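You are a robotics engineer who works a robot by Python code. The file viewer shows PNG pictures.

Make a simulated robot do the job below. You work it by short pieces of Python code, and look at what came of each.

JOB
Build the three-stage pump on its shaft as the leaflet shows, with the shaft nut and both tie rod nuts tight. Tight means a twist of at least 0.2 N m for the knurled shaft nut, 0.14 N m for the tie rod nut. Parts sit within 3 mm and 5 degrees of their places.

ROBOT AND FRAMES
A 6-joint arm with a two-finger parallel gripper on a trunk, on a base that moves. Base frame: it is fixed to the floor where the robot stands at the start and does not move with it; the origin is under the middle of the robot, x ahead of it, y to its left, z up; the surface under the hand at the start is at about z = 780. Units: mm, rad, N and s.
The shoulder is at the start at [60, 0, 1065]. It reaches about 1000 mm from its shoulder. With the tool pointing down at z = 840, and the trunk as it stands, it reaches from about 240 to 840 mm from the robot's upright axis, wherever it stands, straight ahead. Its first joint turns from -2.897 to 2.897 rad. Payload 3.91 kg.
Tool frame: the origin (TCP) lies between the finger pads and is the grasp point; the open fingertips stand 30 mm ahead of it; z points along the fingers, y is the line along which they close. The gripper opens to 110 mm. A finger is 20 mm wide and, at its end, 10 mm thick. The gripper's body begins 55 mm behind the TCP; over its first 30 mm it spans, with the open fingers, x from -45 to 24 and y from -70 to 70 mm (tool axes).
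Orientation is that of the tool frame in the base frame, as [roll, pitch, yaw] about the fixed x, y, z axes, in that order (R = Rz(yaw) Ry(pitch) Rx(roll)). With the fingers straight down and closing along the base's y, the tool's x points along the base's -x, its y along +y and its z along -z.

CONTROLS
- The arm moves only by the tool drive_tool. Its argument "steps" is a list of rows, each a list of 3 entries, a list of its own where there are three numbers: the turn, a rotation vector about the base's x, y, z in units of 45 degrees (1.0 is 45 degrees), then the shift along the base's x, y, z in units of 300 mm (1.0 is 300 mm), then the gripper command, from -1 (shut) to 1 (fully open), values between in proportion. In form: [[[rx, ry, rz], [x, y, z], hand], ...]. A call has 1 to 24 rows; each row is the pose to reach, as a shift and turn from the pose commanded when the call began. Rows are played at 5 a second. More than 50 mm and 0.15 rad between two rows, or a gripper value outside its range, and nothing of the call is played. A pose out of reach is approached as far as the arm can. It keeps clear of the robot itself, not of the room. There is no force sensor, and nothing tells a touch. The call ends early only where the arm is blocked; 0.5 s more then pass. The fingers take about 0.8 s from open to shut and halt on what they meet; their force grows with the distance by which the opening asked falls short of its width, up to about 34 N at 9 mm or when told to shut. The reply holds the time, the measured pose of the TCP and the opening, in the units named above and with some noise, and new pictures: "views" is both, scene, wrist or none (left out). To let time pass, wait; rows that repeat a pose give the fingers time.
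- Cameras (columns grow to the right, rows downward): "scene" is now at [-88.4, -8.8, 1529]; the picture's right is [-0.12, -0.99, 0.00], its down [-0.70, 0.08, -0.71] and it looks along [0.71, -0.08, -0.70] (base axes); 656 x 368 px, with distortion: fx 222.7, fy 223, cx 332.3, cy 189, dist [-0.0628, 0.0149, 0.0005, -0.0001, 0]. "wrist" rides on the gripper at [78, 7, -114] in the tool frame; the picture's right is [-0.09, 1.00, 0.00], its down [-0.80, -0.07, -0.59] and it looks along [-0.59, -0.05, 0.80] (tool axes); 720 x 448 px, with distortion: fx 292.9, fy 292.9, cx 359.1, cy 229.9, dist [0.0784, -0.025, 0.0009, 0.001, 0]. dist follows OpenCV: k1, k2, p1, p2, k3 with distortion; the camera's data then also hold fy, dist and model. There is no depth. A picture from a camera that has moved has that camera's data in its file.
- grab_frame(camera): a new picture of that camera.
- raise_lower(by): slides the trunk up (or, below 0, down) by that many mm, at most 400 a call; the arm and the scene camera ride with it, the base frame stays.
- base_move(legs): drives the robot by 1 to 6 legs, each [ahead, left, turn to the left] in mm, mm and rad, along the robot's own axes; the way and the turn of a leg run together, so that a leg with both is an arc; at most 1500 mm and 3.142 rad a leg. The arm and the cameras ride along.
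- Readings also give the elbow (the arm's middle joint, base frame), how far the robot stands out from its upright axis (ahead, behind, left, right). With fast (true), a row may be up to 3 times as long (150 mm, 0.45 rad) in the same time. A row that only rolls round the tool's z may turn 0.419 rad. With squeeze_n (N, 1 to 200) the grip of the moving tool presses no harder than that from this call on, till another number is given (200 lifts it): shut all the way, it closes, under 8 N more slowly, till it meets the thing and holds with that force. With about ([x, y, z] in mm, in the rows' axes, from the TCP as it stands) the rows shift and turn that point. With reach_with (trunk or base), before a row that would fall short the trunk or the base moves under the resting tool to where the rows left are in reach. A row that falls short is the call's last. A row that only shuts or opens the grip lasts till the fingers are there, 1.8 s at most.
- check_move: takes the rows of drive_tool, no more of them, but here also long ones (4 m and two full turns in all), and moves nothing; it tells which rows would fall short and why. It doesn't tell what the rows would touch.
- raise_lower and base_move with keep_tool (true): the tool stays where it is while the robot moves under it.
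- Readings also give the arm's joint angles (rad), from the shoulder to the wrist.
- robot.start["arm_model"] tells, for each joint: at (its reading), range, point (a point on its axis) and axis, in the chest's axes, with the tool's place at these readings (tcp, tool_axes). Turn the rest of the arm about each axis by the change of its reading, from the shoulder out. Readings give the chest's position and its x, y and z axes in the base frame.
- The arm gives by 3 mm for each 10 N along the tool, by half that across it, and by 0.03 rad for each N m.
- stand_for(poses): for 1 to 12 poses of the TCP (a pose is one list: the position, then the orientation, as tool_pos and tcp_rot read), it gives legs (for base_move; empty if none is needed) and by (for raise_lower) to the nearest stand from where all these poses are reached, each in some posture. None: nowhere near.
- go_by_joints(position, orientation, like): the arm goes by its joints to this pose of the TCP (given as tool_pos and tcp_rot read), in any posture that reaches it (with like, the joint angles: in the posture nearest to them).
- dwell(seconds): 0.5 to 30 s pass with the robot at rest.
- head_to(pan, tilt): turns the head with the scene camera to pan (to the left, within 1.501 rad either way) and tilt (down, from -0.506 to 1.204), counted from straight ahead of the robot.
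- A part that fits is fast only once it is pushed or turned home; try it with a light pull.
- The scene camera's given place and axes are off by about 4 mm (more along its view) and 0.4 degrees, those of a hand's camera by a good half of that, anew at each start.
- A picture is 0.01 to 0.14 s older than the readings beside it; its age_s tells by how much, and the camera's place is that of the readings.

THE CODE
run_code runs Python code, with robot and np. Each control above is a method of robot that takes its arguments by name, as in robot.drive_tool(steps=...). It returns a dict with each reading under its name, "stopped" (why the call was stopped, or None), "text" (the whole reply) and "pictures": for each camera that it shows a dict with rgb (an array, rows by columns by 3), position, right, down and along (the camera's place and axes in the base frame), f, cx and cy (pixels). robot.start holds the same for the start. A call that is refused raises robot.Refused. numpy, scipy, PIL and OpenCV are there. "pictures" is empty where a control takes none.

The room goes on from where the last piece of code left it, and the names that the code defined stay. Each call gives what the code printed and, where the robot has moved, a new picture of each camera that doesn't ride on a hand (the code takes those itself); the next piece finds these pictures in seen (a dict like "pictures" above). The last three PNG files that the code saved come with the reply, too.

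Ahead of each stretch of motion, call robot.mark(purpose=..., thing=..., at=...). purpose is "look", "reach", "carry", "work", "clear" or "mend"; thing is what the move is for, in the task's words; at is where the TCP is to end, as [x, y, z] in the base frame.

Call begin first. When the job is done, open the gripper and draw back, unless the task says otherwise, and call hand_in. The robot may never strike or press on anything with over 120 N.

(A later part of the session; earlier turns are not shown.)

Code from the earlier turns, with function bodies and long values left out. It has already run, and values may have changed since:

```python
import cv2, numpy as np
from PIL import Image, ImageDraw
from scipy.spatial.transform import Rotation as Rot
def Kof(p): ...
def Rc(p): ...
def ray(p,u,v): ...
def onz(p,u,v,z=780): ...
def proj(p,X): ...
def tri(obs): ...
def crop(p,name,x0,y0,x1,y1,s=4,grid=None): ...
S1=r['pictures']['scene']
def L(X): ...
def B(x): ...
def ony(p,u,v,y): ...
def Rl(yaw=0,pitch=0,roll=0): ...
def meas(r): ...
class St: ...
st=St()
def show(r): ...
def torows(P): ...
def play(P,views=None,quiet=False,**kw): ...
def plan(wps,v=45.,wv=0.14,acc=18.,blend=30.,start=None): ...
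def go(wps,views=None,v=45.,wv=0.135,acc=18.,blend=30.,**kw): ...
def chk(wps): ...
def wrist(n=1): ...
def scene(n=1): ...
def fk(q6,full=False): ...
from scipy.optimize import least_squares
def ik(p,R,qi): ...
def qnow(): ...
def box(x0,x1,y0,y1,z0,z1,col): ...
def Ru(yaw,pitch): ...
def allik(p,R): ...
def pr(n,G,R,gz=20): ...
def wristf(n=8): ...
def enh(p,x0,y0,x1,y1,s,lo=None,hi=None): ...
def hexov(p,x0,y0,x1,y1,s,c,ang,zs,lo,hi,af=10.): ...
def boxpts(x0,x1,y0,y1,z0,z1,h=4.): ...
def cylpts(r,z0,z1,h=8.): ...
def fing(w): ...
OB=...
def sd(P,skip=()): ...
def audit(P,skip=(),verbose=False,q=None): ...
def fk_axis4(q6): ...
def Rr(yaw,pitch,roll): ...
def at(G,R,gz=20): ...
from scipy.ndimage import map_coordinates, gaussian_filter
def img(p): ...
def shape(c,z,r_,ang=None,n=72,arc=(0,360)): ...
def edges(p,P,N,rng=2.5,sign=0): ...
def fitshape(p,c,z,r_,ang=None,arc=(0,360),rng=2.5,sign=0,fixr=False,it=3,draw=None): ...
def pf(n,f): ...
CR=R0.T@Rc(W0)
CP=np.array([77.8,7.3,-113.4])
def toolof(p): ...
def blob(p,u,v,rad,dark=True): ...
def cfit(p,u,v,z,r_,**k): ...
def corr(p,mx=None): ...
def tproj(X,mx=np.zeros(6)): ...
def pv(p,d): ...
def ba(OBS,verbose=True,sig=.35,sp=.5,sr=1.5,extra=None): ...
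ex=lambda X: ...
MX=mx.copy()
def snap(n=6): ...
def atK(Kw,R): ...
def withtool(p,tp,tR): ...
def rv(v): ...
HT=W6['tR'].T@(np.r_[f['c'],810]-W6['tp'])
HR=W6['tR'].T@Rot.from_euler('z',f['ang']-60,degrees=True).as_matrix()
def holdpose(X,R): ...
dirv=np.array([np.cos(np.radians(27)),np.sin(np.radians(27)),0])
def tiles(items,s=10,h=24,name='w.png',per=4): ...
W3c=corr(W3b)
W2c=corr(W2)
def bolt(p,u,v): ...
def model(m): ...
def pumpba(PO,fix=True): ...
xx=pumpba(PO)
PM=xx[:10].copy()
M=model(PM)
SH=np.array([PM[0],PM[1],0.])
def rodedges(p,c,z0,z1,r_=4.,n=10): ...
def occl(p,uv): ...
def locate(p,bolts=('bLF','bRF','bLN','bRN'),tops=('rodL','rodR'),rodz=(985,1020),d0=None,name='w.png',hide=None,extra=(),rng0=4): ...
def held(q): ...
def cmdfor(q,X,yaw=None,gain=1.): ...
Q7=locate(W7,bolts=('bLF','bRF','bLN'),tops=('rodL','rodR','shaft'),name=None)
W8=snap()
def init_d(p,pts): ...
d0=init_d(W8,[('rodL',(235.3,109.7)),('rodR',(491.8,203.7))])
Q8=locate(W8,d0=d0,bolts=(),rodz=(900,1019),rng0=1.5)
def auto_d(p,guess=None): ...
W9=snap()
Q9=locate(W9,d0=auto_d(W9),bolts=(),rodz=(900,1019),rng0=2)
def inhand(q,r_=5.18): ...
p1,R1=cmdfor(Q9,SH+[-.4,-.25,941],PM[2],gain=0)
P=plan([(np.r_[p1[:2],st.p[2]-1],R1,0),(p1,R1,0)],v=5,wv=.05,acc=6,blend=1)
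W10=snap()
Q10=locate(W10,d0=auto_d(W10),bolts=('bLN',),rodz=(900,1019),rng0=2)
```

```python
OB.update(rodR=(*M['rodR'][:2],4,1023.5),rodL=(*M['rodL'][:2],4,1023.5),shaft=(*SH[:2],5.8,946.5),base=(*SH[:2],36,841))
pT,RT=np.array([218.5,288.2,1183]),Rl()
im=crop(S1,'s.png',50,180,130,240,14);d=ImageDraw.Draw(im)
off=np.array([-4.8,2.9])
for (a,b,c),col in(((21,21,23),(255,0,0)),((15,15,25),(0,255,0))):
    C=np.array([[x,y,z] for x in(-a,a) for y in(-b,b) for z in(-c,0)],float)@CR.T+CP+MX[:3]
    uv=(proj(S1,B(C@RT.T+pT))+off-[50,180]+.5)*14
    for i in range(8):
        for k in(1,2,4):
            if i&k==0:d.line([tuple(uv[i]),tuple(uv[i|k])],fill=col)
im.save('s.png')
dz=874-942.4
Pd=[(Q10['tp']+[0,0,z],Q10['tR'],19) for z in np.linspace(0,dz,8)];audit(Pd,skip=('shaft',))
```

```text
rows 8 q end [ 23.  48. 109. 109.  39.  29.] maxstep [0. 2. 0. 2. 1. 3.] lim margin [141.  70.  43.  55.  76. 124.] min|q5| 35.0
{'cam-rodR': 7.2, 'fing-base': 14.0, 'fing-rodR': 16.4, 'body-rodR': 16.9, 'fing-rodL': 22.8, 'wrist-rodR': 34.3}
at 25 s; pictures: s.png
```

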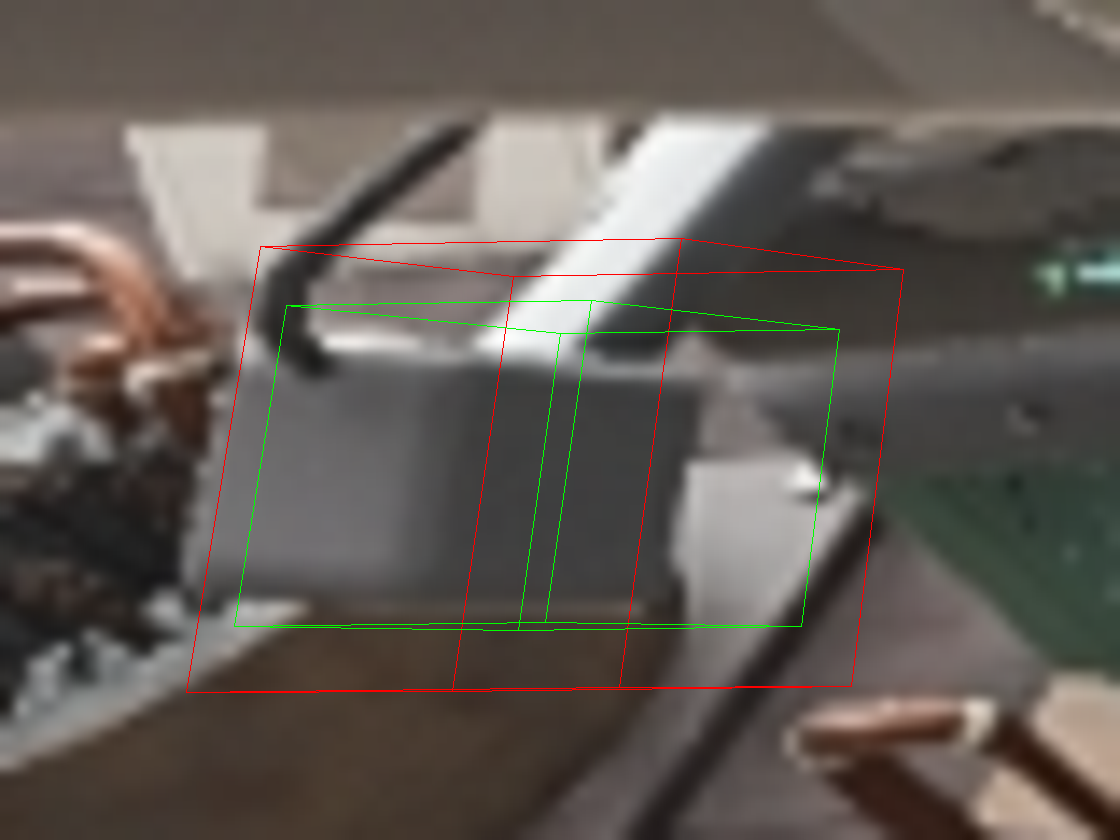

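```python
CAM=boxpts(-17,17,-16,16,-34,2)@CR.T+CP+MX[:3]
cam_=CP+MX[:3];HT=HT+(HT-cam_)/np.linalg.norm(HT-cam_)*2.9;held(Q10)
p1,R1=cmdfor(Q10,SH+[-.3,-.15,875],PM[2],gain=0)
P=plan([(p1,R1,0)],v=14,wv=.05,acc=7,blend=1)
r=play(P)
W11=snap();Q11=locate(W11,d0=Q10['dd'],tops=(),rodz=(860,965),rng0=5);held(Q11);inhand(Q11)
```

```text
held at [521.89 -32.53 939.65] off axis [-0.1   0.07] tilt mrad [-1.5  0.7] yaw 0.0
t 26.3 pos [509.6 -41.7 883.3] err [-0.1 -1.1  0.7] roterr [-0.001  0.002 -0.001] w 18.9 stop None q [0.414, 0.841, 0.0, 1.894, 1.885, 0.679, 0.517]
cam-derived tool [508.3 -39.8 883.1] d [-1.4  0.8  0.5] dr [-0.001  0.001 -0.001]
locate d [-0.63 -0.06  1.02 -3.04  0.39 -0.39] n 96 med res 0.12
held at [522.18 -32.82 873.43] off axis [ 0.19 -0.23] tilt mrad [1.6 0.7] yaw 0.2
in hand uv [361.44 197.1 ] r 4.56 ang -4.6 rms 0.55
at 26 s; pictures: scene, w.png
```

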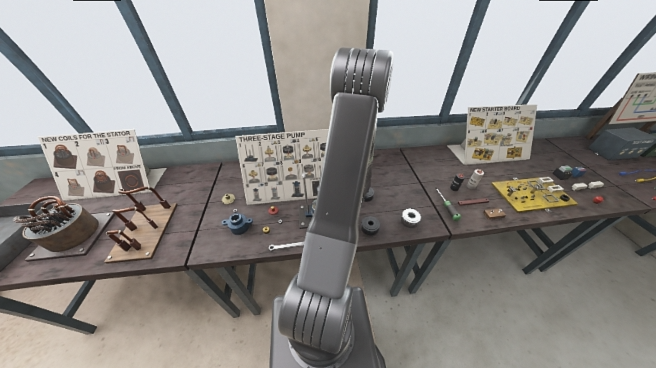

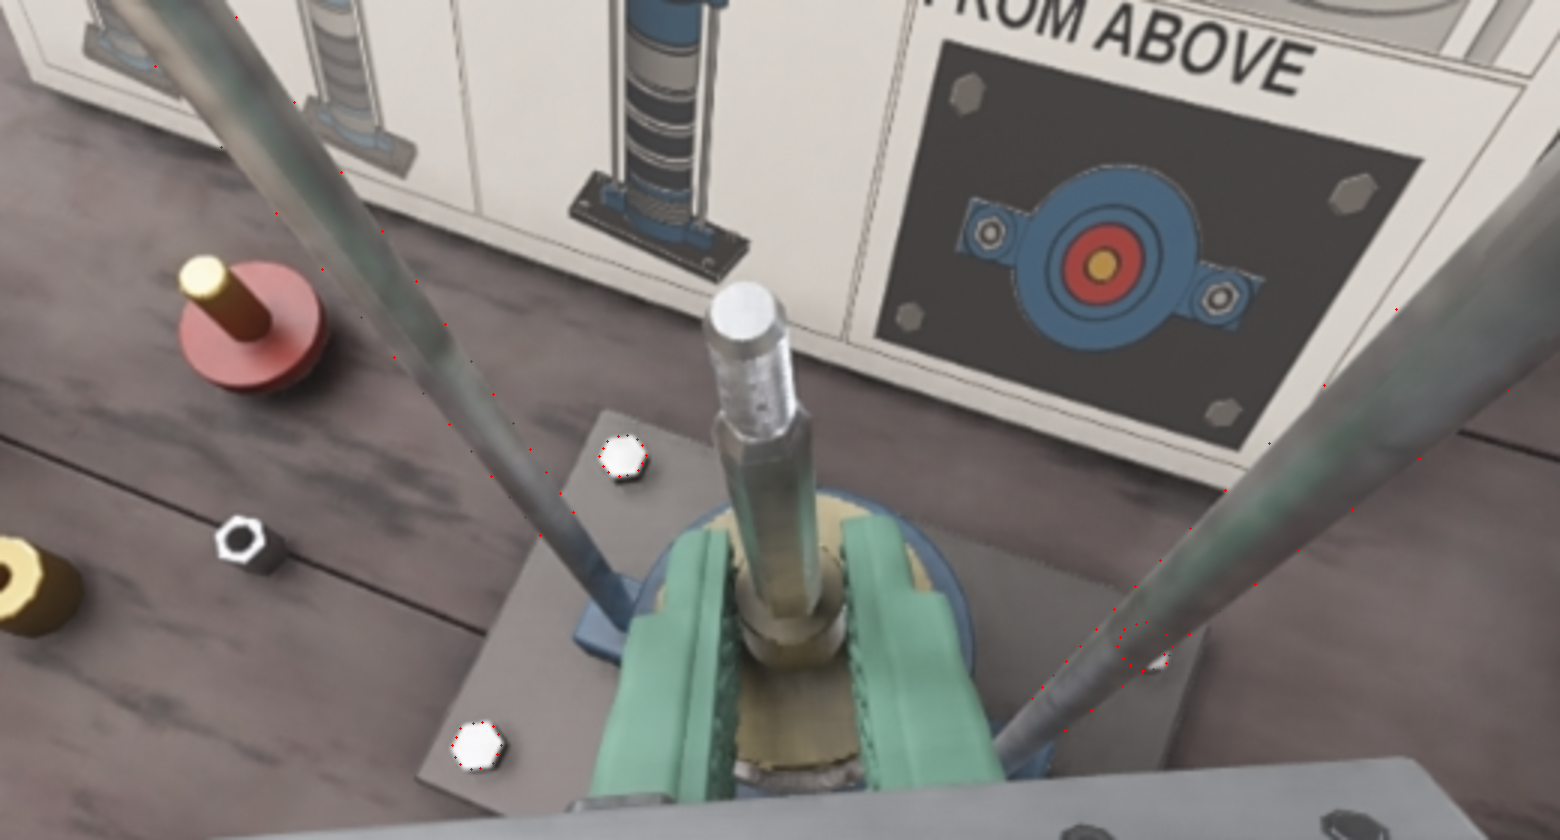

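```python
kw=dict(tops=('shaft',),rodz=(860,965),bolts=('bLF','bLN'))
Q11=locate(W11,d0=Q11['dd'],rng0=2.5,name=None,**kw);held(Q11)
p1=st.p+[0,0,-6]
r=play(plan([(p1,st.R,0)],v=3,wv=.05,acc=6,blend=1))
W12=snap();Q12=locate(W12,d0=Q11['dd'],rng0=4,**kw);held(Q12)
for q in(Q11,Q12):
    f=fitshape(q,SH,946.3,3.0,rng=1.5,sign=-1);pf('tip',f)
```

```text
locate d [-0.72  0.24  1.28 -4.26  0.81 -2.32] n 96 med res 0.13
held at [522.08 -32.78 873.64] off axis [ 0.09 -0.19] tilt mrad [0.3 1.1] yaw 0.1
t 27.1 pos [509.7 -40.1 882.1] err [-0.   0.5  5.5] roterr [ 0.003 -0.009 -0.003] w 18.9 stop None q [0.419, 0.852, 0.0, 1.895, 1.899, 0.693, 0.494]
cam-derived tool [506.6 -39.4 881.3] d [-3.1  1.2  4.7] dr [ 0.001 -0.009 -0.001]
locate d [ 0.75 -0.39  2.09 -3.58  1.09 -2.08] n 95 med res 0.13
held at [521.84 -32.89 872.78] off axis [-0.15 -0.29] tilt mrad [ 3.2 -9. ] yaw 0.2
tip {'c': array([522.03, -32.64]), 'r': np.float64(3.0), 'ang': np.float64(0.0), 'uv': array([347.11, 103.11]), 'rms': 0.25}
tip {'c': array([521.97, -32.59]), 'r': np.float64(3.01), 'ang': np.float64(0.0), 'uv': array([346.95,  97.8 ]), 'rms': 0.25}
at 27 s; pictures: scene, w.png
```

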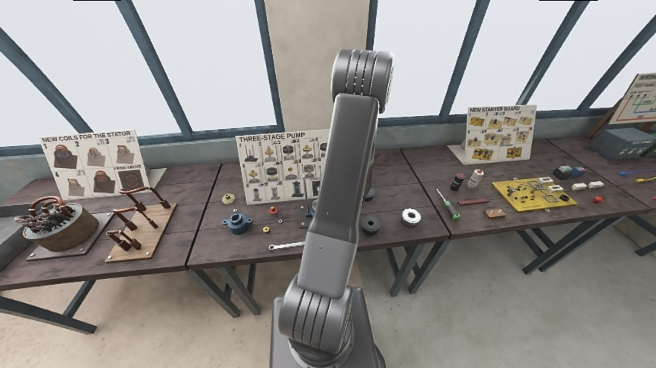

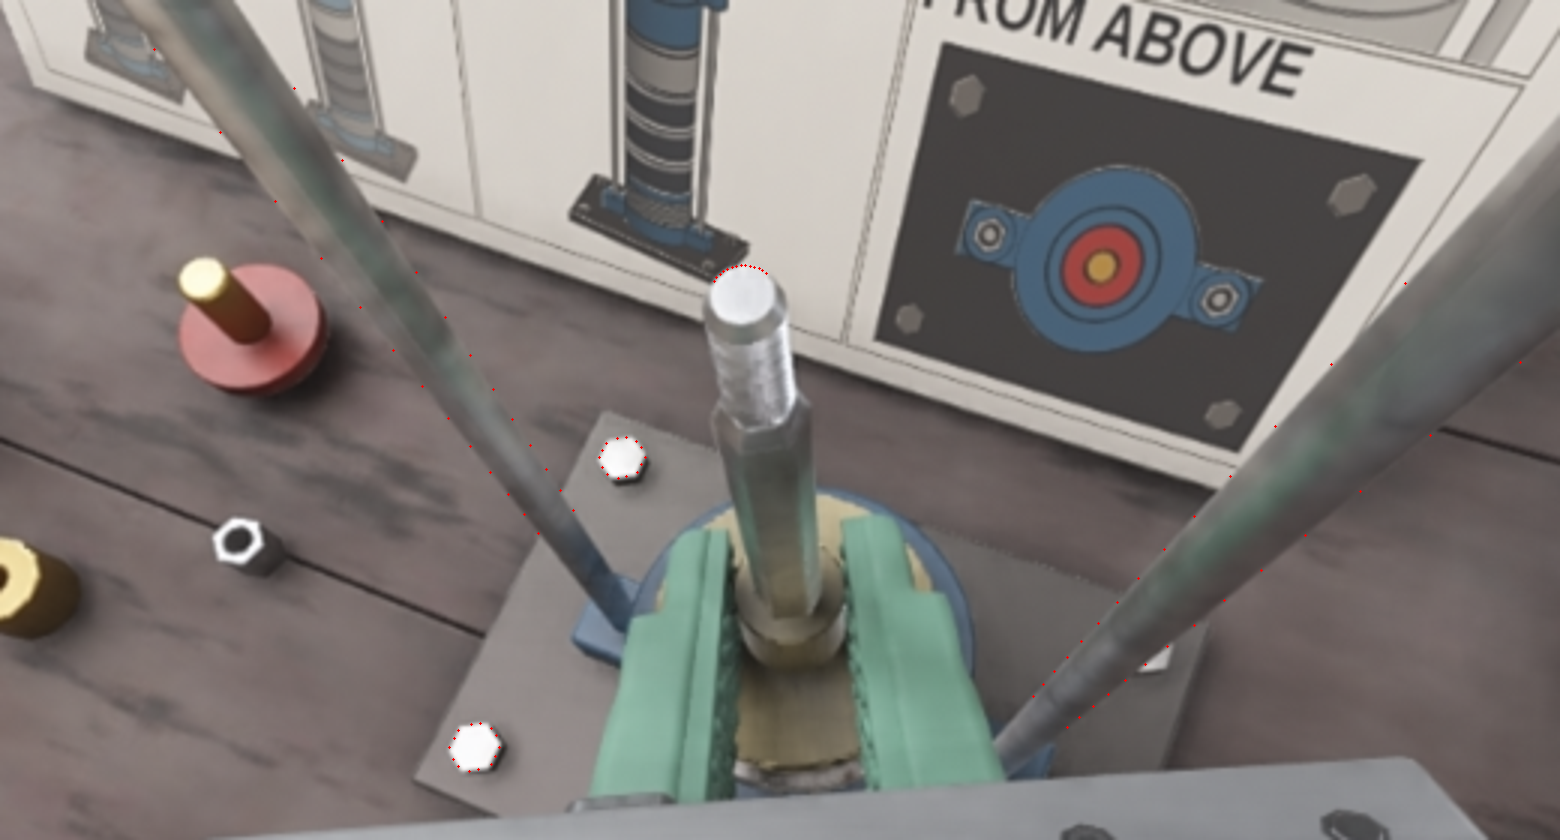

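```python
robot.mark(purpose='clear',thing='first impeller',at=B(st.p+[0,0,25]-dirv*55).tolist())
p1=st.p+[0,0,5]
P=[(p1,st.R,19),(p1,st.R,36)]+plan([(p1+[0,0,20]-dirv*55,Ru(30,55),44)],start=(p1,st.R,36))
audit(P,skip=('shaft',));r=play(P)
W13=snap();Q13=locate(W13,d0=Q12['dd'],rng0=5,tops=('shaft',),rodz=(860,965),bolts=('bLF','bLN','bRF','bRN'))
for z in(850,853,856): pf(('disc',z),fitshape(Q13,SH,z,27.5,arc=(-30,90),rng=4))
for z in(870,873): pf(('hub',z),fitshape(Q13,SH,z,9.5,arc=(100,320),rng=2))
```

```text
rows 6 q end [ 33.  47. 113. 102.  48.  24.] maxstep [3. 1. 2. 2. 3. 2.] lim margin [131.  69.  39.  56.  67. 142.] min|q5| 39.0
{'fing-rodR': 5.6, 'fing-base': 13.7, 'body-rodR': 15.1, 'fing-rodL': 15.6, 'cam-rodR': 20.9, 'wrist-rodR': 32.0}
t 29.6 pos [461.2 -64.1 902.4] err [0.5 1.4 0.8] roterr [0.001 0.004 0.   ] w 43.5 stop None q [0.574, 0.812, 0.0, 1.979, 1.778, 0.84, 0.424]
cam-derived tool [460.7 -64.5 902.2] d [-0.   1.   0.6] dr [-0.002  0.004  0.002]
locate d [-0.98  0.19  0.81 -2.85  1.06 -1.88] n 101 med res 0.14
('disc', 850) {'c': array([523.48, -31.91]), 'r': np.float64(28.12), 'ang': np.float64(0.0), 'uv': array([366.34, 151.38]), 'rms': 0.16}
('disc', 853) {'c': array([521.77, -32.92]), 'r': np.float64(27.68), 'ang': np.float64(0.0), 'uv': array([366.35, 151.4 ]), 'rms': 0.17}
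('disc', 856) {'c': array([520.09, -33.9 ]), 'r': np.float64(27.19), 'ang': np.float64(0.0), 'uv': array([366.34, 151.38]), 'rms': 0.16}
('hub', 870) {'c': array([523.28, -32.28]), 'r': np.float64(9.96), 'ang': np.float64(0.0), 'uv': array([365.33, 134.24]), 'rms': 0.36}
('hub', 873) {'c': array([521.39, -33.39]), 'r': np.float64(9.77), 'ang': np.float64(0.0), 'uv': array([365.33, 134.23]), 'rms': 0.36}
at 30 s; pictures: scene, w.png
```

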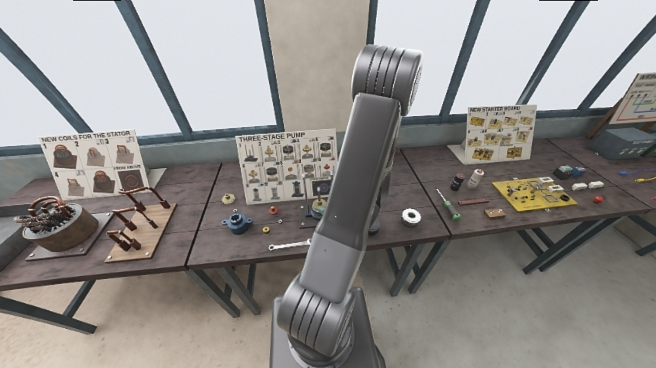

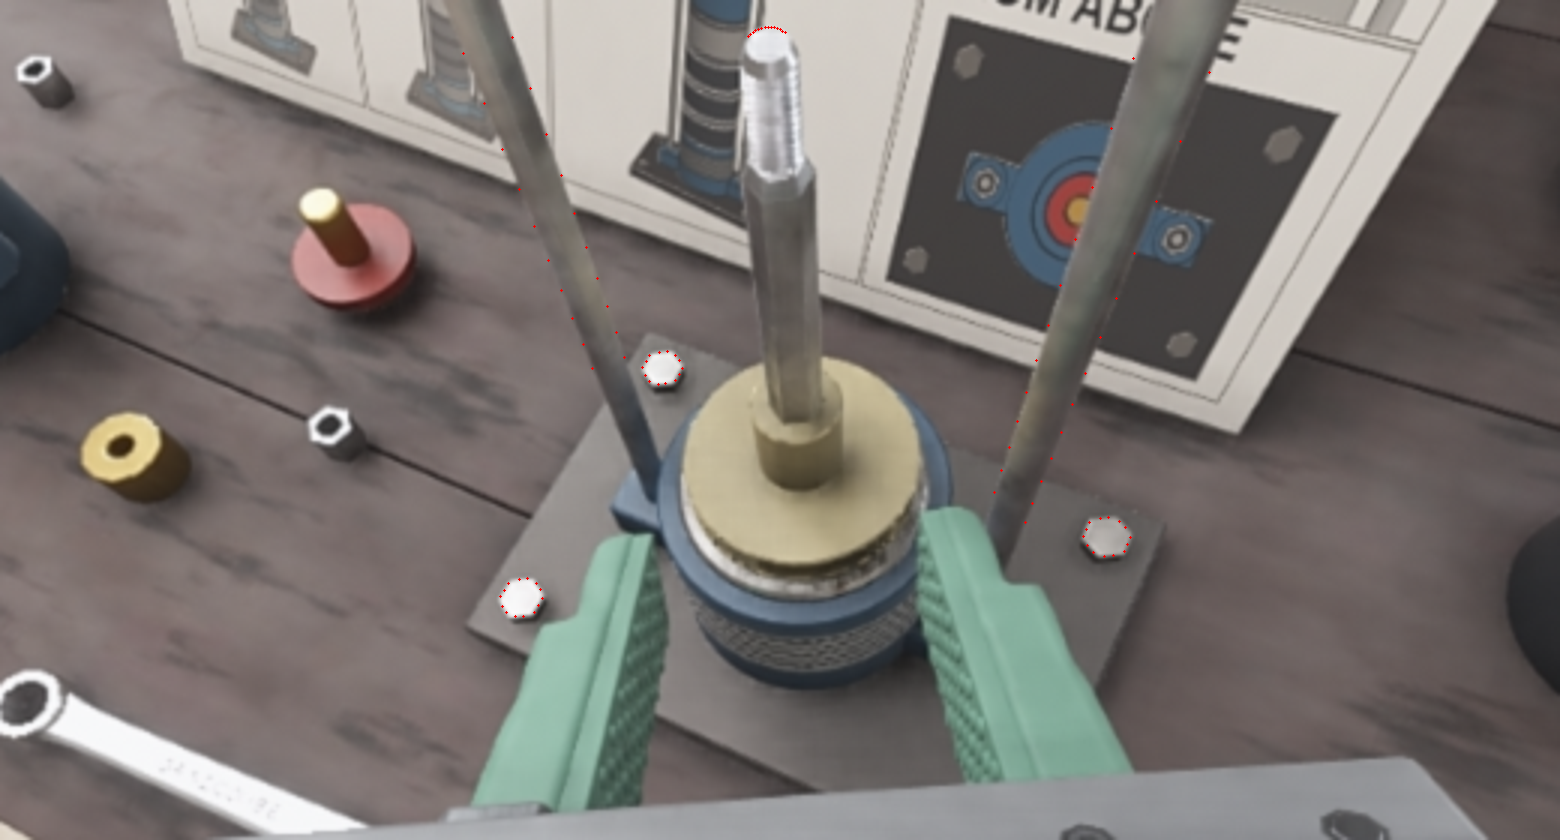

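```python
OB.update(dA=(433,-227,36,813),dB=(610,-250,36,813),dC=(759.5,-229,36,813),imp=(*SH[:2],28,853))
fg=fitshape(W3c,L(onz(W3c,24,111,822)),822,17,rng=3);pf('grey',fg)
OB['grey']=(*fg['c'],36,826)
def dv(ps): return np.array([np.cos(np.radians(ps)),np.sin(np.radians(ps)),0])
for ps in(35,45,55,65):
    Rd_=Ru(ps,62);K=np.array([610,-250,788.])-2*dv(ps)
    wps=[((425,-110,905),Ru((30+ps)/2,58),70),((500,-250,890),Rd_,96),(atK(K+[0,0,50],Rd_),Rd_,96),(atK(K,Rd_),Rd_,96)]
    print(ps);audit(plan(wps),skip=('dB',))
```

```text
grey {'c': array([ 445.02, -401.44]), 'r': np.float64(15.54), 'ang': np.float64(0.0), 'uv': array([ 22.62, 111.51]), 'rms': 0.24}
35
rows 11 q end [43. 70. 70. 80. 61. 45.] maxstep [5. 4. 7. 6. 3. 5.] lim margin [116.  48.  39.  64.  52. 124.] min|q5| 49.0
{'fing-table': 7.6, 'wrist-grey': 13.9, 'body-dA': 15.7, 'body-table': 16.6, 'fing-rodR': 20.8, 'wrist-table': 28.1}
45
rows 11 q end [42. 72. 64. 71. 68. 48.] maxstep [4. 4. 8. 8. 5. 5.] lim margin [117.  46.  39.  65.  45. 122.] min|q5| 50.0
{'fing-table': 7.6, 'wrist-grey': 11.7, 'body-table': 16.6, 'fing-rodR': 20.5, 'wrist-table': 28.1, 'body-dA': 35.4}
55
rows 11 q end [41. 75. 57. 65. 76. 50.] maxstep [ 4.  4. 10. 11.  6.  5.] lim margin [118.  43.  39.  66.  38. 120.] min|q5| 50.0
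{'fing-table': 7.6, 'body-table': 16.6, 'wrist-grey': 17.9, 'fing-rodR': 19.5, 'wrist-table': 28.1, 'fing-imp': 42.2}
65
rows 12 q end [40. 78. 49. 59. 85. 51.] maxstep [ 3.  4. 10. 10.  7.  4.] lim margin [120.  40.  39.  65.  30. 120.] min|q5| 49.0
{'fing-table': 7.6, 'body-table': 16.6, 'fing-rodR': 17.9, 'wrist-table': 28.1, 'wrist-grey': 32.1, 'fing-imp': 39.6}
at 30 s; pictures: none, as the robot has not moved
```

```python
Rd_=Ru(65,62);K=np.array([610,-250,788.])-2*dv(65)
wps=[((440,-120,905),Ru(42,58),70),((530,-240,885),Ru(60,62),96),(atK(K+[0,0,42],Rd_),Rd_,96)]
P=plan(wps);audit(P)
robot.mark(purpose='reach',thing='first diffuser',at=B(atK(K,Rd_)).tolist())
r=play(P)
W14=snap()
im=crop(W14,'w.png',100,0,620,280,3,20)
for z in(809,812):
    f=fitshape(W14,(610,-250),z,10.5,rng=7,sign=1);pf(('hole',z),f)
    pf('spigot',fitshape(W14,f['c'],z,30.5,rng=3,arc=(150,340)))
```

```text
rows 9 q end [40. 73. 51. 59. 86. 53.] maxstep [ 4.  5. 11. 11.  7.  5.] lim margin [121.  45.  40.  66.  29. 119.] min|q5| 50.0
{'fing-rodR': 17.6, 'fing-dB': 20.5, 'fing-imp': 41.7, 'fing-base': 44.5, 'fing-shaft': 46.0, 'fing-table': 49.6}
t 31.9 pos [ 600.  -271.5  852.9] err [0.1 0.3 0.4] roterr [-0.001  0.003  0.003] w 95.6 stop None q [0.702, 1.267, 0.0, 0.904, 1.021, 1.494, 0.923]
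cam-derived tool [ 599.6 -270.4  853.7] d [-0.3  1.4  1.2] dr [-0.004  0.002  0.003]
('hole', 809) {'c': array([ 612.07, -246.86]), 'r': np.float64(11.6), 'ang': np.float64(0.0), 'uv': array([367.88, 215.14]), 'rms': 0.16}
spigot {'c': array([ 611.98, -247.17]), 'r': np.float64(30.97), 'ang': np.float64(0.0), 'uv': array([368.  , 215.57]), 'rms': 0.21}
('hole', 812) {'c': array([ 611.44, -248.35]), 'r': np.float64(11.4), 'ang': np.float64(0.0), 'uv': array([367.88, 215.14]), 'rms': 0.16}
spigot {'c': array([ 611.36, -248.65]), 'r': np.float64(30.41), 'ang': np.float64(0.0), 'uv': array([367.99, 215.57]), 'rms': 0.22}
at 32 s; pictures: scene, w.png
```

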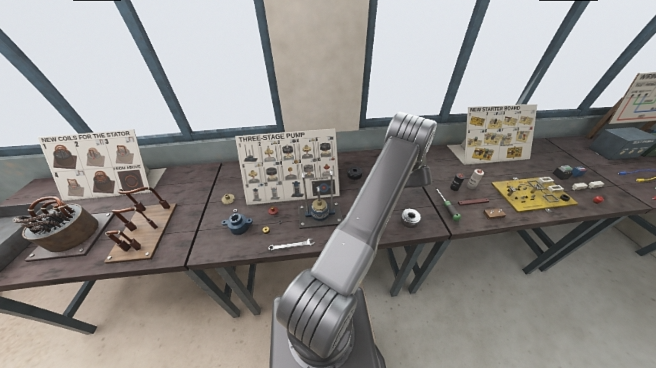

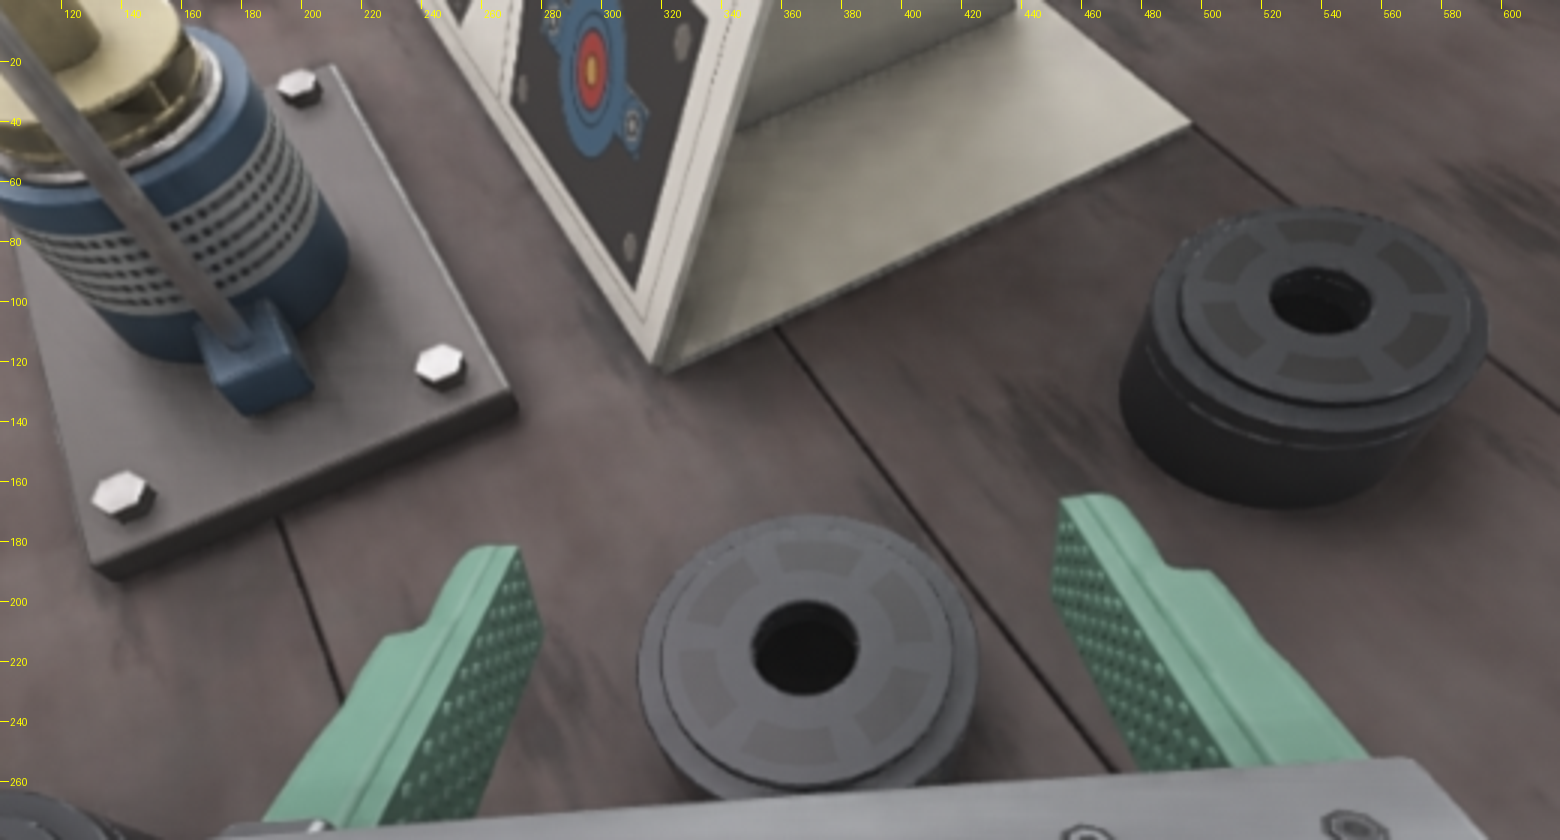

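```python
for z in(807,809): pf('outer',fitshape(W14,(611.4,-248.5),z,36,rng=3,arc=(-40,170)))
print([L(onz(W14,*uv,z)) for uv in[(496,40.5)] for z in(782,)])
c=np.array([611.4,-248.5,788.5])
tp=atK(c-2*dv(65),Rd_)-W14['d']
P=plan([(tp,Rd_,86)],acc=14)+[(tp,Rd_,0)];audit(P[:-1],skip=('dB',))
r=play(P)
W15=snap()
im=crop(W15,'w.png',200,80,520,280,5,20)
for z in(810,812,814):
    f=fitshape(W15,c,z,11.4,rng=5,sign=1);pf(('hole',z),f)
    pf('spigot',fitshape(W15,f['c'],z,30.5,rng=3,arc=(150,340)));pf('outer',fitshape(W15,f['c'],z-3,36,rng=3,arc=(0,130)))
```

```text
outer {'c': array([ 611.88, -247.14]), 'r': np.float64(36.48), 'ang': np.float64(0.0), 'uv': array([367.99, 217.04]), 'rms': 0.19}
outer {'c': array([ 611.48, -248.12]), 'r': np.float64(36.05), 'ang': np.float64(0.0), 'uv': array([368.  , 217.04]), 'rms': 0.19}
[array([ 812.485, -128.27 ,  782.   ])]
rows 3 q end [40. 78. 49. 59. 85. 51.] maxstep [0. 2. 1. 0. 1. 1.] lim margin [124.  40.  47. 105.  30. 119.] min|q5| 85.0
{'fing-table': 6.9, 'body-table': 15.9, 'wrist-table': 27.5, 'wrist-grey': 32.8, 'body-grey': 53.0, 'fing-dC': 67.1}
t 34.0 pos [ 601.8 -270.7  810.6] err [0.2 0.9 0.8] roterr [ 0.002 -0.001 -0.001] w 72.8 stop None q [0.702, 1.351, 0.0, 0.86, 1.028, 1.477, 0.888]
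cam-derived tool [ 600.4 -272.5  810.6] d [-1.1 -0.8  0.8] dr [-0.    -0.002  0.003]
('hole', 810) {'c': array([ 610.99, -249.89]), 'r': np.float64(11.57), 'ang': np.float64(0.0), 'uv': array([361.04, 177.41]), 'rms': 0.43}
spigot {'c': array([ 610.83, -250.15]), 'r': np.float64(30.67), 'ang': np.float64(0.0), 'uv': array([361.01, 177.92]), 'rms': 0.21}
outer {'c': array([ 610.97, -249.74]), 'r': np.float64(36.49), 'ang': np.float64(0.0), 'uv': array([361.28, 180.67]), 'rms': 0.23}
('hole', 812) {'c': array([ 610.44, -251.22]), 'r': np.float64(11.38), 'ang': np.float64(0.0), 'uv': array([361.03, 177.41]), 'rms': 0.43}
spigot {'c': array([ 610.29, -251.49]), 'r': np.float64(30.17), 'ang': np.float64(0.0), 'uv': array([361.01, 177.91]), 'rms': 0.21}
outer {'c': array([ 610.44, -251.05]), 'r': np.float64(35.91), 'ang': np.float64(0.0), 'uv': array([361.29, 180.65]), 'rms': 0.23}
('hole', 814) {'c': array([ 609.9 , -252.56]), 'r': np.float64(11.19), 'ang': np.float64(0.0), 'uv': array([361.03, 177.39]), 'rms': 0.43}
spigot {'c': array([ 609.75, -252.83]), 'r': np.float64(29.68), 'ang': np.float64(0.0), 'uv': array([361.01, 177.91]), 'rms': 0.21}
outer {'c': array([ 609.9 , -252.38]), 'r': np.float64(35.35), 'ang': np.float64(0.0), 'uv': array([361.28, 180.7 ]), 'rms': 0.23}
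at 34 s; pictures: scene, w.png
```

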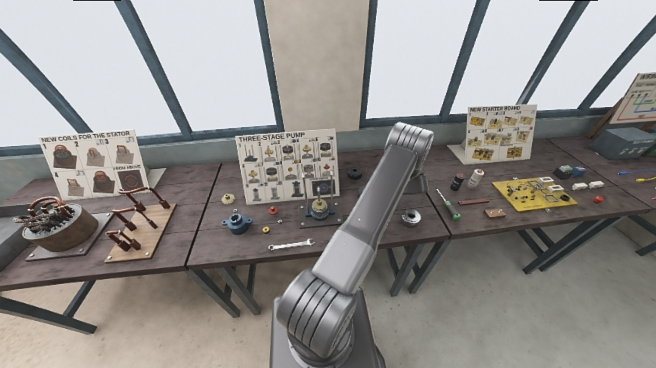

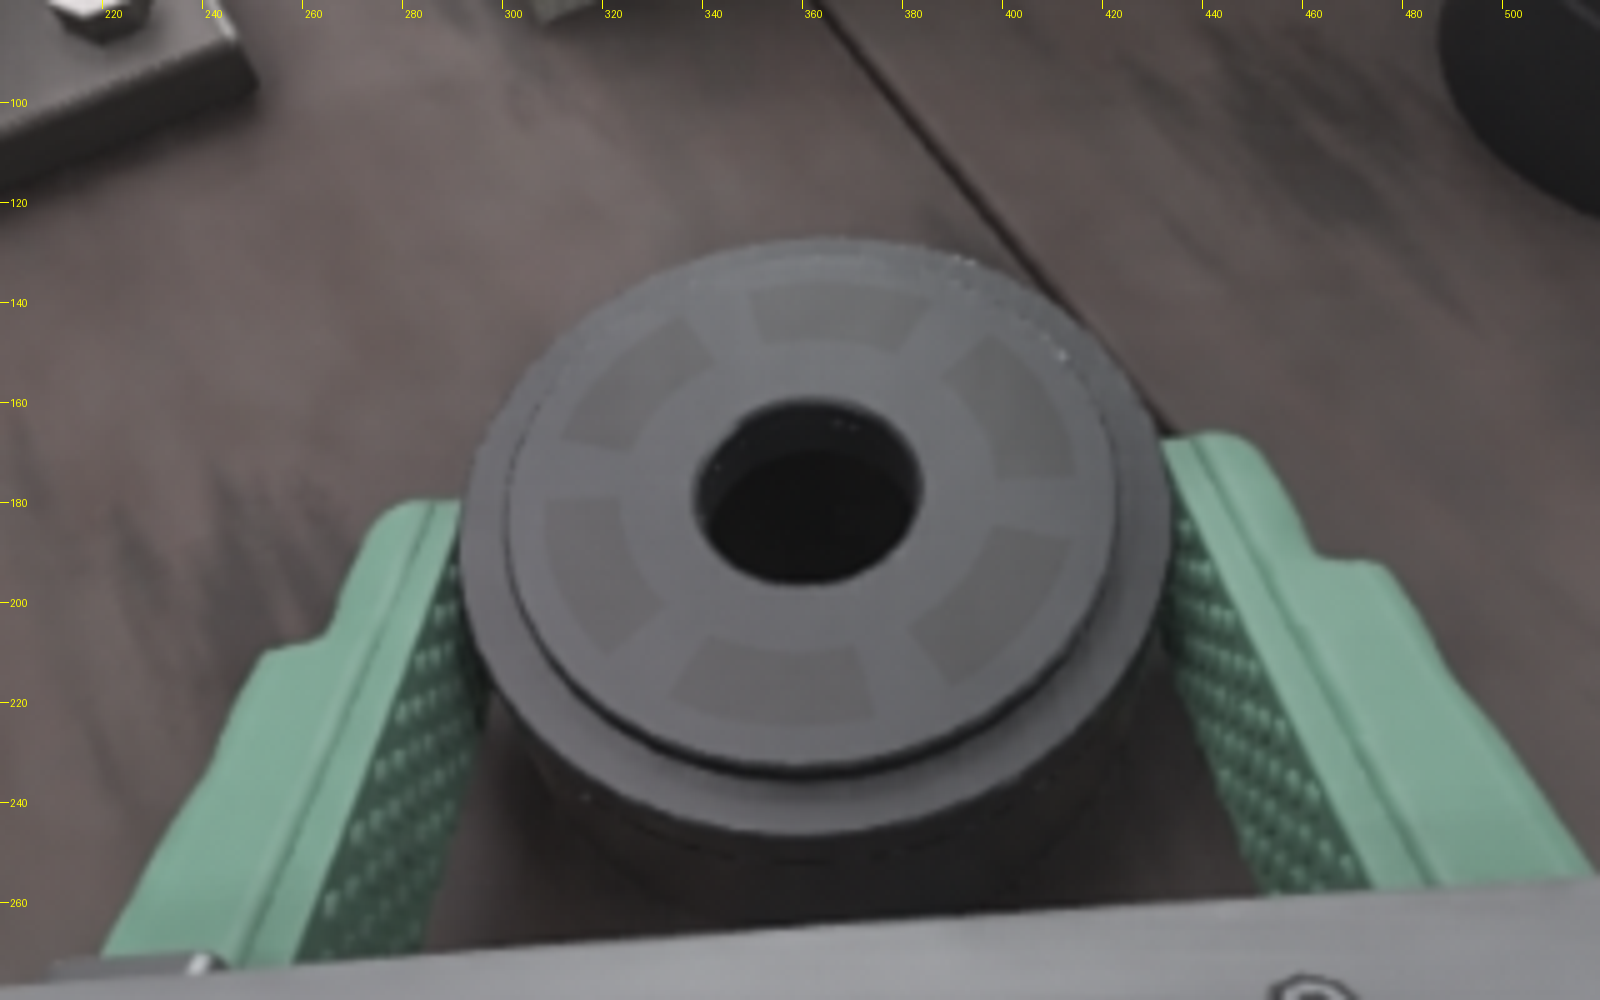

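```python
for z in(836,838,840): pf(('basering',z),fitshape(Q13,SH,z,36.7,arc=(150,250),rng=3))
for z in(839,841): pf(('basespig',z),fitshape(Q13,SH,z,30.6,arc=(140,260),rng=2,sign=-1))
def sethold(q,X,yaw=0.):
    global HT,HR
    HT=q['tR'].T@(np.array(X,float)-q['tp']);HR=q['tR'].T@Rot.from_euler('z',yaw,degrees=True).as_matrix();print('HT',HT)
sethold(W15,(610.75,-250.35,810.3))
del OB['dB']
wps=[(holdpose((606,-245,900),Rd_),Rd_,0),(holdpose((560,-165,1075),Rd_),Rd_,0),(holdpose(SH+[0,0,1078],Rd_),Rd_,0),(holdpose(SH+[0,0,976],Rd_),Rd_,0)]
P=plan(wps,blend=20,v=40,acc=14);
def heldclear(P,r_,h,names=('rodL','rodR')):
    m=1e9
    for (a,Ra,_),(b,Rb,_) in zip([(st.p,st.R,0)]+P[:-1],P):
        for s in np.linspace(0,1,6):
            X=(a+Ra@HT)*(1-s)+(b+Rb@HT)*s
            for n in names:
                x,y,rr,zt=OB[n];dr=np.hypot(X[0]-x,X[1]-y)-rr-r_;dz=X[2]-h-zt
                m=min(m,np.hypot(max(dr,0),max(dz,0))+min(max(dr,dz),0))
    print('held clearance',round(m,1))
def dense(P,w=None):
    out=[]
    for (a,Ra,wa),(b,Rb,wb) in zip([(st.p,st.R,st.w)]+P[:-1],P):
        e=Rot.from_matrix(Rb@Ra.T).as_rotvec()
        for s in(1/3,2/3,1): out.append((a+(b-a)*s,rv(e*s)@Ra,wb if w is None else w))
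    return out
audit(dense(P,73));heldclear(P,37,33)
print(np.array([p+R@HT for p,R,w in P]).round(0))
```

```text
('basering', 836) {'c': array([522.5 , -32.11]), 'r': np.float64(36.41), 'ang': np.float64(0.0), 'uv': array([366.84, 162.99]), 'rms': 0.08}
('basering', 838) {'c': array([521.44, -32.73]), 'r': np.float64(36.02), 'ang': np.float64(0.0), 'uv': array([366.82, 163.01]), 'rms': 0.08}
('basering', 840) {'c': array([520.41, -33.35]), 'r': np.float64(35.65), 'ang': np.float64(0.0), 'uv': array([366.84, 163.01]), 'rms': 0.08}
('basespig', 839) {'c': array([524.74, -32.55]), 'r': np.float64(32.37), 'ang': np.float64(0.0), 'uv': array([368.51, 158.68]), 'rms': 0.33}
('basespig', 841) {'c': array([523.66, -33.17]), 'r': np.float64(32.04), 'ang': np.float64(0.0), 'uv': array([368.52, 158.68]), 'rms': 0.33}
HT [11.203  0.051 21.729]
rows 48 q end [27. 44. 92. 68. 72. 47.] maxstep [1. 2. 2. 1. 1. 2.] lim margin [124.  41.  47.  96.  27. 109.] min|q5| 72.0
{'fing-table': 9.5, 'fing-rodR': 11.0, 'body-rodR': 12.6, 'body-table': 18.6, 'wrist-table': 30.1, 'fing-shaft': 31.5}
held clearance 6.2
[[ 611. -249.  818.]
 [ 610. -248.  840.]
 [ 608. -246.  876.]
 [ 602. -239.  913.]
 [ 593. -223.  948.]
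 [ 584. -207.  984.]
 [ 575. -191. 1018.]
 [ 566. -175. 1054.]
 [ 556. -150. 1075.]
 [ 545. -113. 1076.]
 [ 534.  -74. 1077.]
 [ 524.  -40. 1074.]
 [ 522.  -33. 1043.]
 [ 522.  -33. 1006.]
 [ 522.  -33.  984.]
 [ 522.  -33.  976.]]
at 34 s; pictures: none, as the robot has not moved
```

```python
def chain(*segs):
    P=[];s=None
    for wps,kw in segs:
        P+=plan(wps,start=s,**kw);s=P[-1]
    return P
sethold(W15,(610.67,-250.55,810.6))
P=chain(([(holdpose((606,-245,900),Rd_),Rd_,0),(holdpose((560,-160,1085),Rd_),Rd_,0),(holdpose(SH+[0,0,1072],Rd_),Rd_,0)],dict(blend=35,acc=14)),
        ([(holdpose(SH+[0,0,976],Rd_),Rd_,0)],dict(v=22,acc=9)))
audit(dense(P,73));heldclear(P,37,33)
robot.mark(purpose='carry',thing='first diffuser',at=B(holdpose(SH+[0,0,871],Rd_)).tolist())
r=play(P)
W16=snap();Q16=locate(W16,d0=auto_d(W16),bolts=(),rodz=(985,1019),rng0=2);held(Q16)
```

```text
HT [11.368  0.063 21.398]
rows 60 q end [27. 44. 92. 68. 71. 47.] maxstep [1. 2. 2. 1. 1. 1.] lim margin [124.  41.  47.  96.  27. 109.] min|q5| 71.0
{'fing-table': 9.5, 'fing-rodR': 11.0, 'body-rodR': 12.4, 'body-table': 18.5, 'wrist-table': 30.1, 'fing-shaft': 31.4}
held clearance 9.0
t 38.5 pos [511.6 -54.8 976.4] err [-0.1 -0.3  0.4] roterr [ 0.002 -0.001 -0.001] w 72.8 stop None q [0.476, 0.768, 0.0, 1.609, 1.194, 1.251, 0.815]
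cam-derived tool [510.9 -55.  976.4] d [-0.8 -0.5  0.4] dr [ 0.001 -0.002  0.004]
init [-0.63  0.17  0.17  1.48  0.18 -2.47] [ 0.1 -0.1 -0.1  0.1]
locate d [-1.48  0.44  0.29 -0.66 -9.08 -3.37] n 68 med res 0.11
held at [520.97 -32.78 977.01] off axis [-1.01 -0.19] tilt mrad [ 0.1 -9.1] yaw -0.1
at 38 s; pictures: scene, w.png
```

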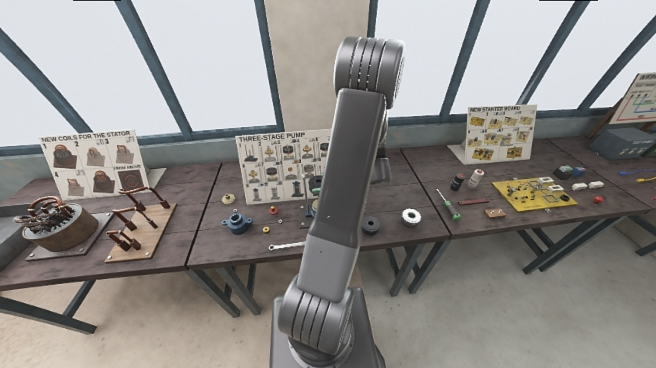

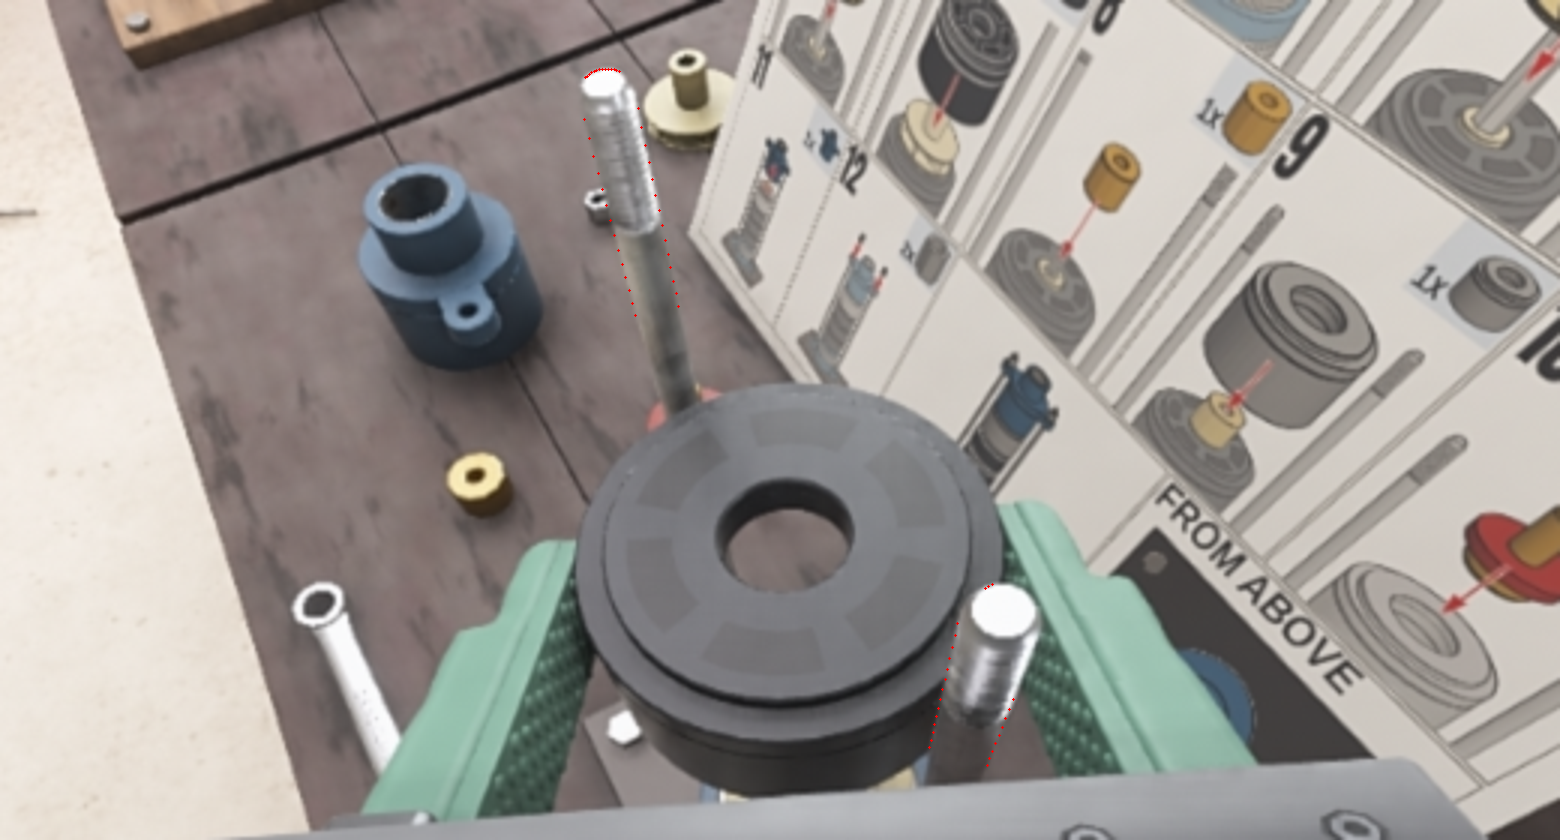

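```python
LP=dict(o=np.array([620.,-131,782]),ea=np.array([0,1.,0]),eb=np.array([np.sin(np.radians(32)),0,np.cos(np.radians(32))]))
RES=0.8;NA,NB=540,375
def ortho(p):
    a,b=np.meshgrid(np.arange(NA)*RES,np.arange(NB)*RES);X=LP['o']+a[...,None]*LP['ea']+b[...,None]*LP['eb']
    Xc=(B(X.reshape(-1,3))-p['position'])@Rc(p);z=np.maximum(Xc[:,2],1e-3);x=Xc[:,0]/z;y=Xc[:,1]/z;r2=x*x+y*y;k1,k2,p1,p2,_=p['dist']
    k=1+k1*r2+k2*r2*r2;u=p['f']*(x*k+2*p1*x*y+p2*(r2+2*x*x))+p['cx'];v=p['fy']*(y*k+p1*(r2+2*y*y)+2*p2*x*y)+p['cy']
    ok=(Xc[:,2]>10)&(r2<2.0)&(u>2)&(u<717)&(v>2)&(v<277-(u-165)*24/410-4)
    G=cv2.remap(img(p).mean(2),u.reshape(NB,NA).astype(np.float32),v.reshape(NB,NA).astype(np.float32),cv2.INTER_CUBIC)
    return cv2.GaussianBlur(G,(0,0),1.0),ok.reshape(NB,NA)
def onLP(ab): return LP['o']+ab[0]*RES*LP['ea']+ab[1]*RES*LP['eb']
def patches(p,h=13):
    G,ok=ortho(p);m=cv2.erode(ok.astype(np.uint8),np.ones((2*h+3,2*h+3),np.uint8),borderValue=0)
    C=cv2.goodFeaturesToTrack(G,90,0.02,14,mask=m,blockSize=13).reshape(-1,2).astype(int)
    return [((a,b),G[b-h:b+h+1,a-h:a+h+1].copy()) for a,b in C]
def match(p,PS,S=9,thr=.9):
    G,ok=ortho(p);out=[]
    for i,((a,b),T) in enumerate(PS):
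        h=T.shape[0]//2
        if a-h-S<0 or b-h-S<0 or a+h+S>=NA or b+h+S>=NB or not ok[b-h-2:b+h+3,a-h-2:a+h+3].all(): continue
        C=cv2.matchTemplate(G[b-h-S:b+h+S+1,a-h-S:a+h+S+1],T,cv2.TM_CCOEFF_NORMED);y,x=np.unravel_index(C.argmax(),C.shape)
        if C[y,x]<thr or not(0<x<2*S and 0<y<2*S): continue
        gx=(C[y,x+1]-C[y,x-1])/2;gy=(C[y+1,x]-C[y-1,x])/2;Hh=np.array([[C[y,x+1]+C[y,x-1]-2*C[y,x],(C[y+1,x+1]+C[y-1,x-1]-C[y+1,x-1]-C[y-1,x+1])/4],[0,C[y+1,x]+C[y-1,x]-2*C[y,x]]]);Hh[1,0]=Hh[0,1]
        if np.linalg.eigvalsh(Hh).max()>-0.004: continue
        dx,dy=-np.linalg.solve(Hh,[gx,gy])
        out.append((i,proj(p,B(onLP((a+x-S+dx,b+y-S+dy))))[0]))
    return out
REF=[Q7,Q8,Q9,Q10,Q11,Q13]
Q3=pv(W3c,xx[16:22]);Q2=pv(W2c,xx[22:28]);REF+=[Q3,Q2]
for it in range(2):
    PS=patches(Q9)+patches(Q13)+patches(Q2);obs={}
    for q in REF:
        m=match(q,PS);
        for i,uv in m: obs.setdefault(i,[]).append((q,*uv))
    X=[]
    for i,o in obs.items():
        cs=np.array([a[0]['position'] for a in o])
        if len(o)>=3 and np.ptp(cs,axis=0).max()>70:
            x,e=tri(o)
            if np.abs(e).max()<1.2: X.append(L(x))
    X=np.array(X);A=np.c_[np.ones(len(X)),X[:,1]+131,X[:,2]-782]
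    co=least_squares(lambda c:A@c-X[:,0],[620,0,.6],loss='soft_l1',f_scale=.5).x;print(len(X),co,np.median(np.abs(A@co-X[:,0])))
    n=np.array([1,-co[1],-co[2]]);n/=np.linalg.norm(n);ea=np.array([co[1],1,0]);ea/=np.linalg.norm(ea);eb=np.cross(n,ea)
    LP=dict(o=np.array([co[0],-131,782]),ea=ea,eb=eb)
PS=patches(Q9)+patches(Q13)+patches(Q7)
for q in REF+[Q16]:
    m=match(q,PS);e=np.array([uv-proj(q,B(onLP(PS[i][0])))[0] for i,uv in m]);print(len(m),np.median(e,0),e.std(0))
```

```text
93 [620.144  -0.006   0.585] 0.28074483195644007
98 [620.22   -0.006   0.584] 0.26124242200404524
130 [-0.009 -0.017] [0.222 0.185]
133 [0.149 0.36 ] [0.286 0.204]
135 [0.013 0.022] [0.241 0.204]
100 [-0.01 -0.08] [0.264 0.253]
34 [-0.111 -0.258] [0.36  0.329]
37 [-0.017  0.002] [0.268 0.243]
64 [ 0.143 -0.153] [0.335 0.319]
110 [0.036 0.21 ] [0.265 0.294]
99 [ 0.647 -2.081] [0.387 0.317]
at 38 s; pictures: none, as the robot has not moved
```

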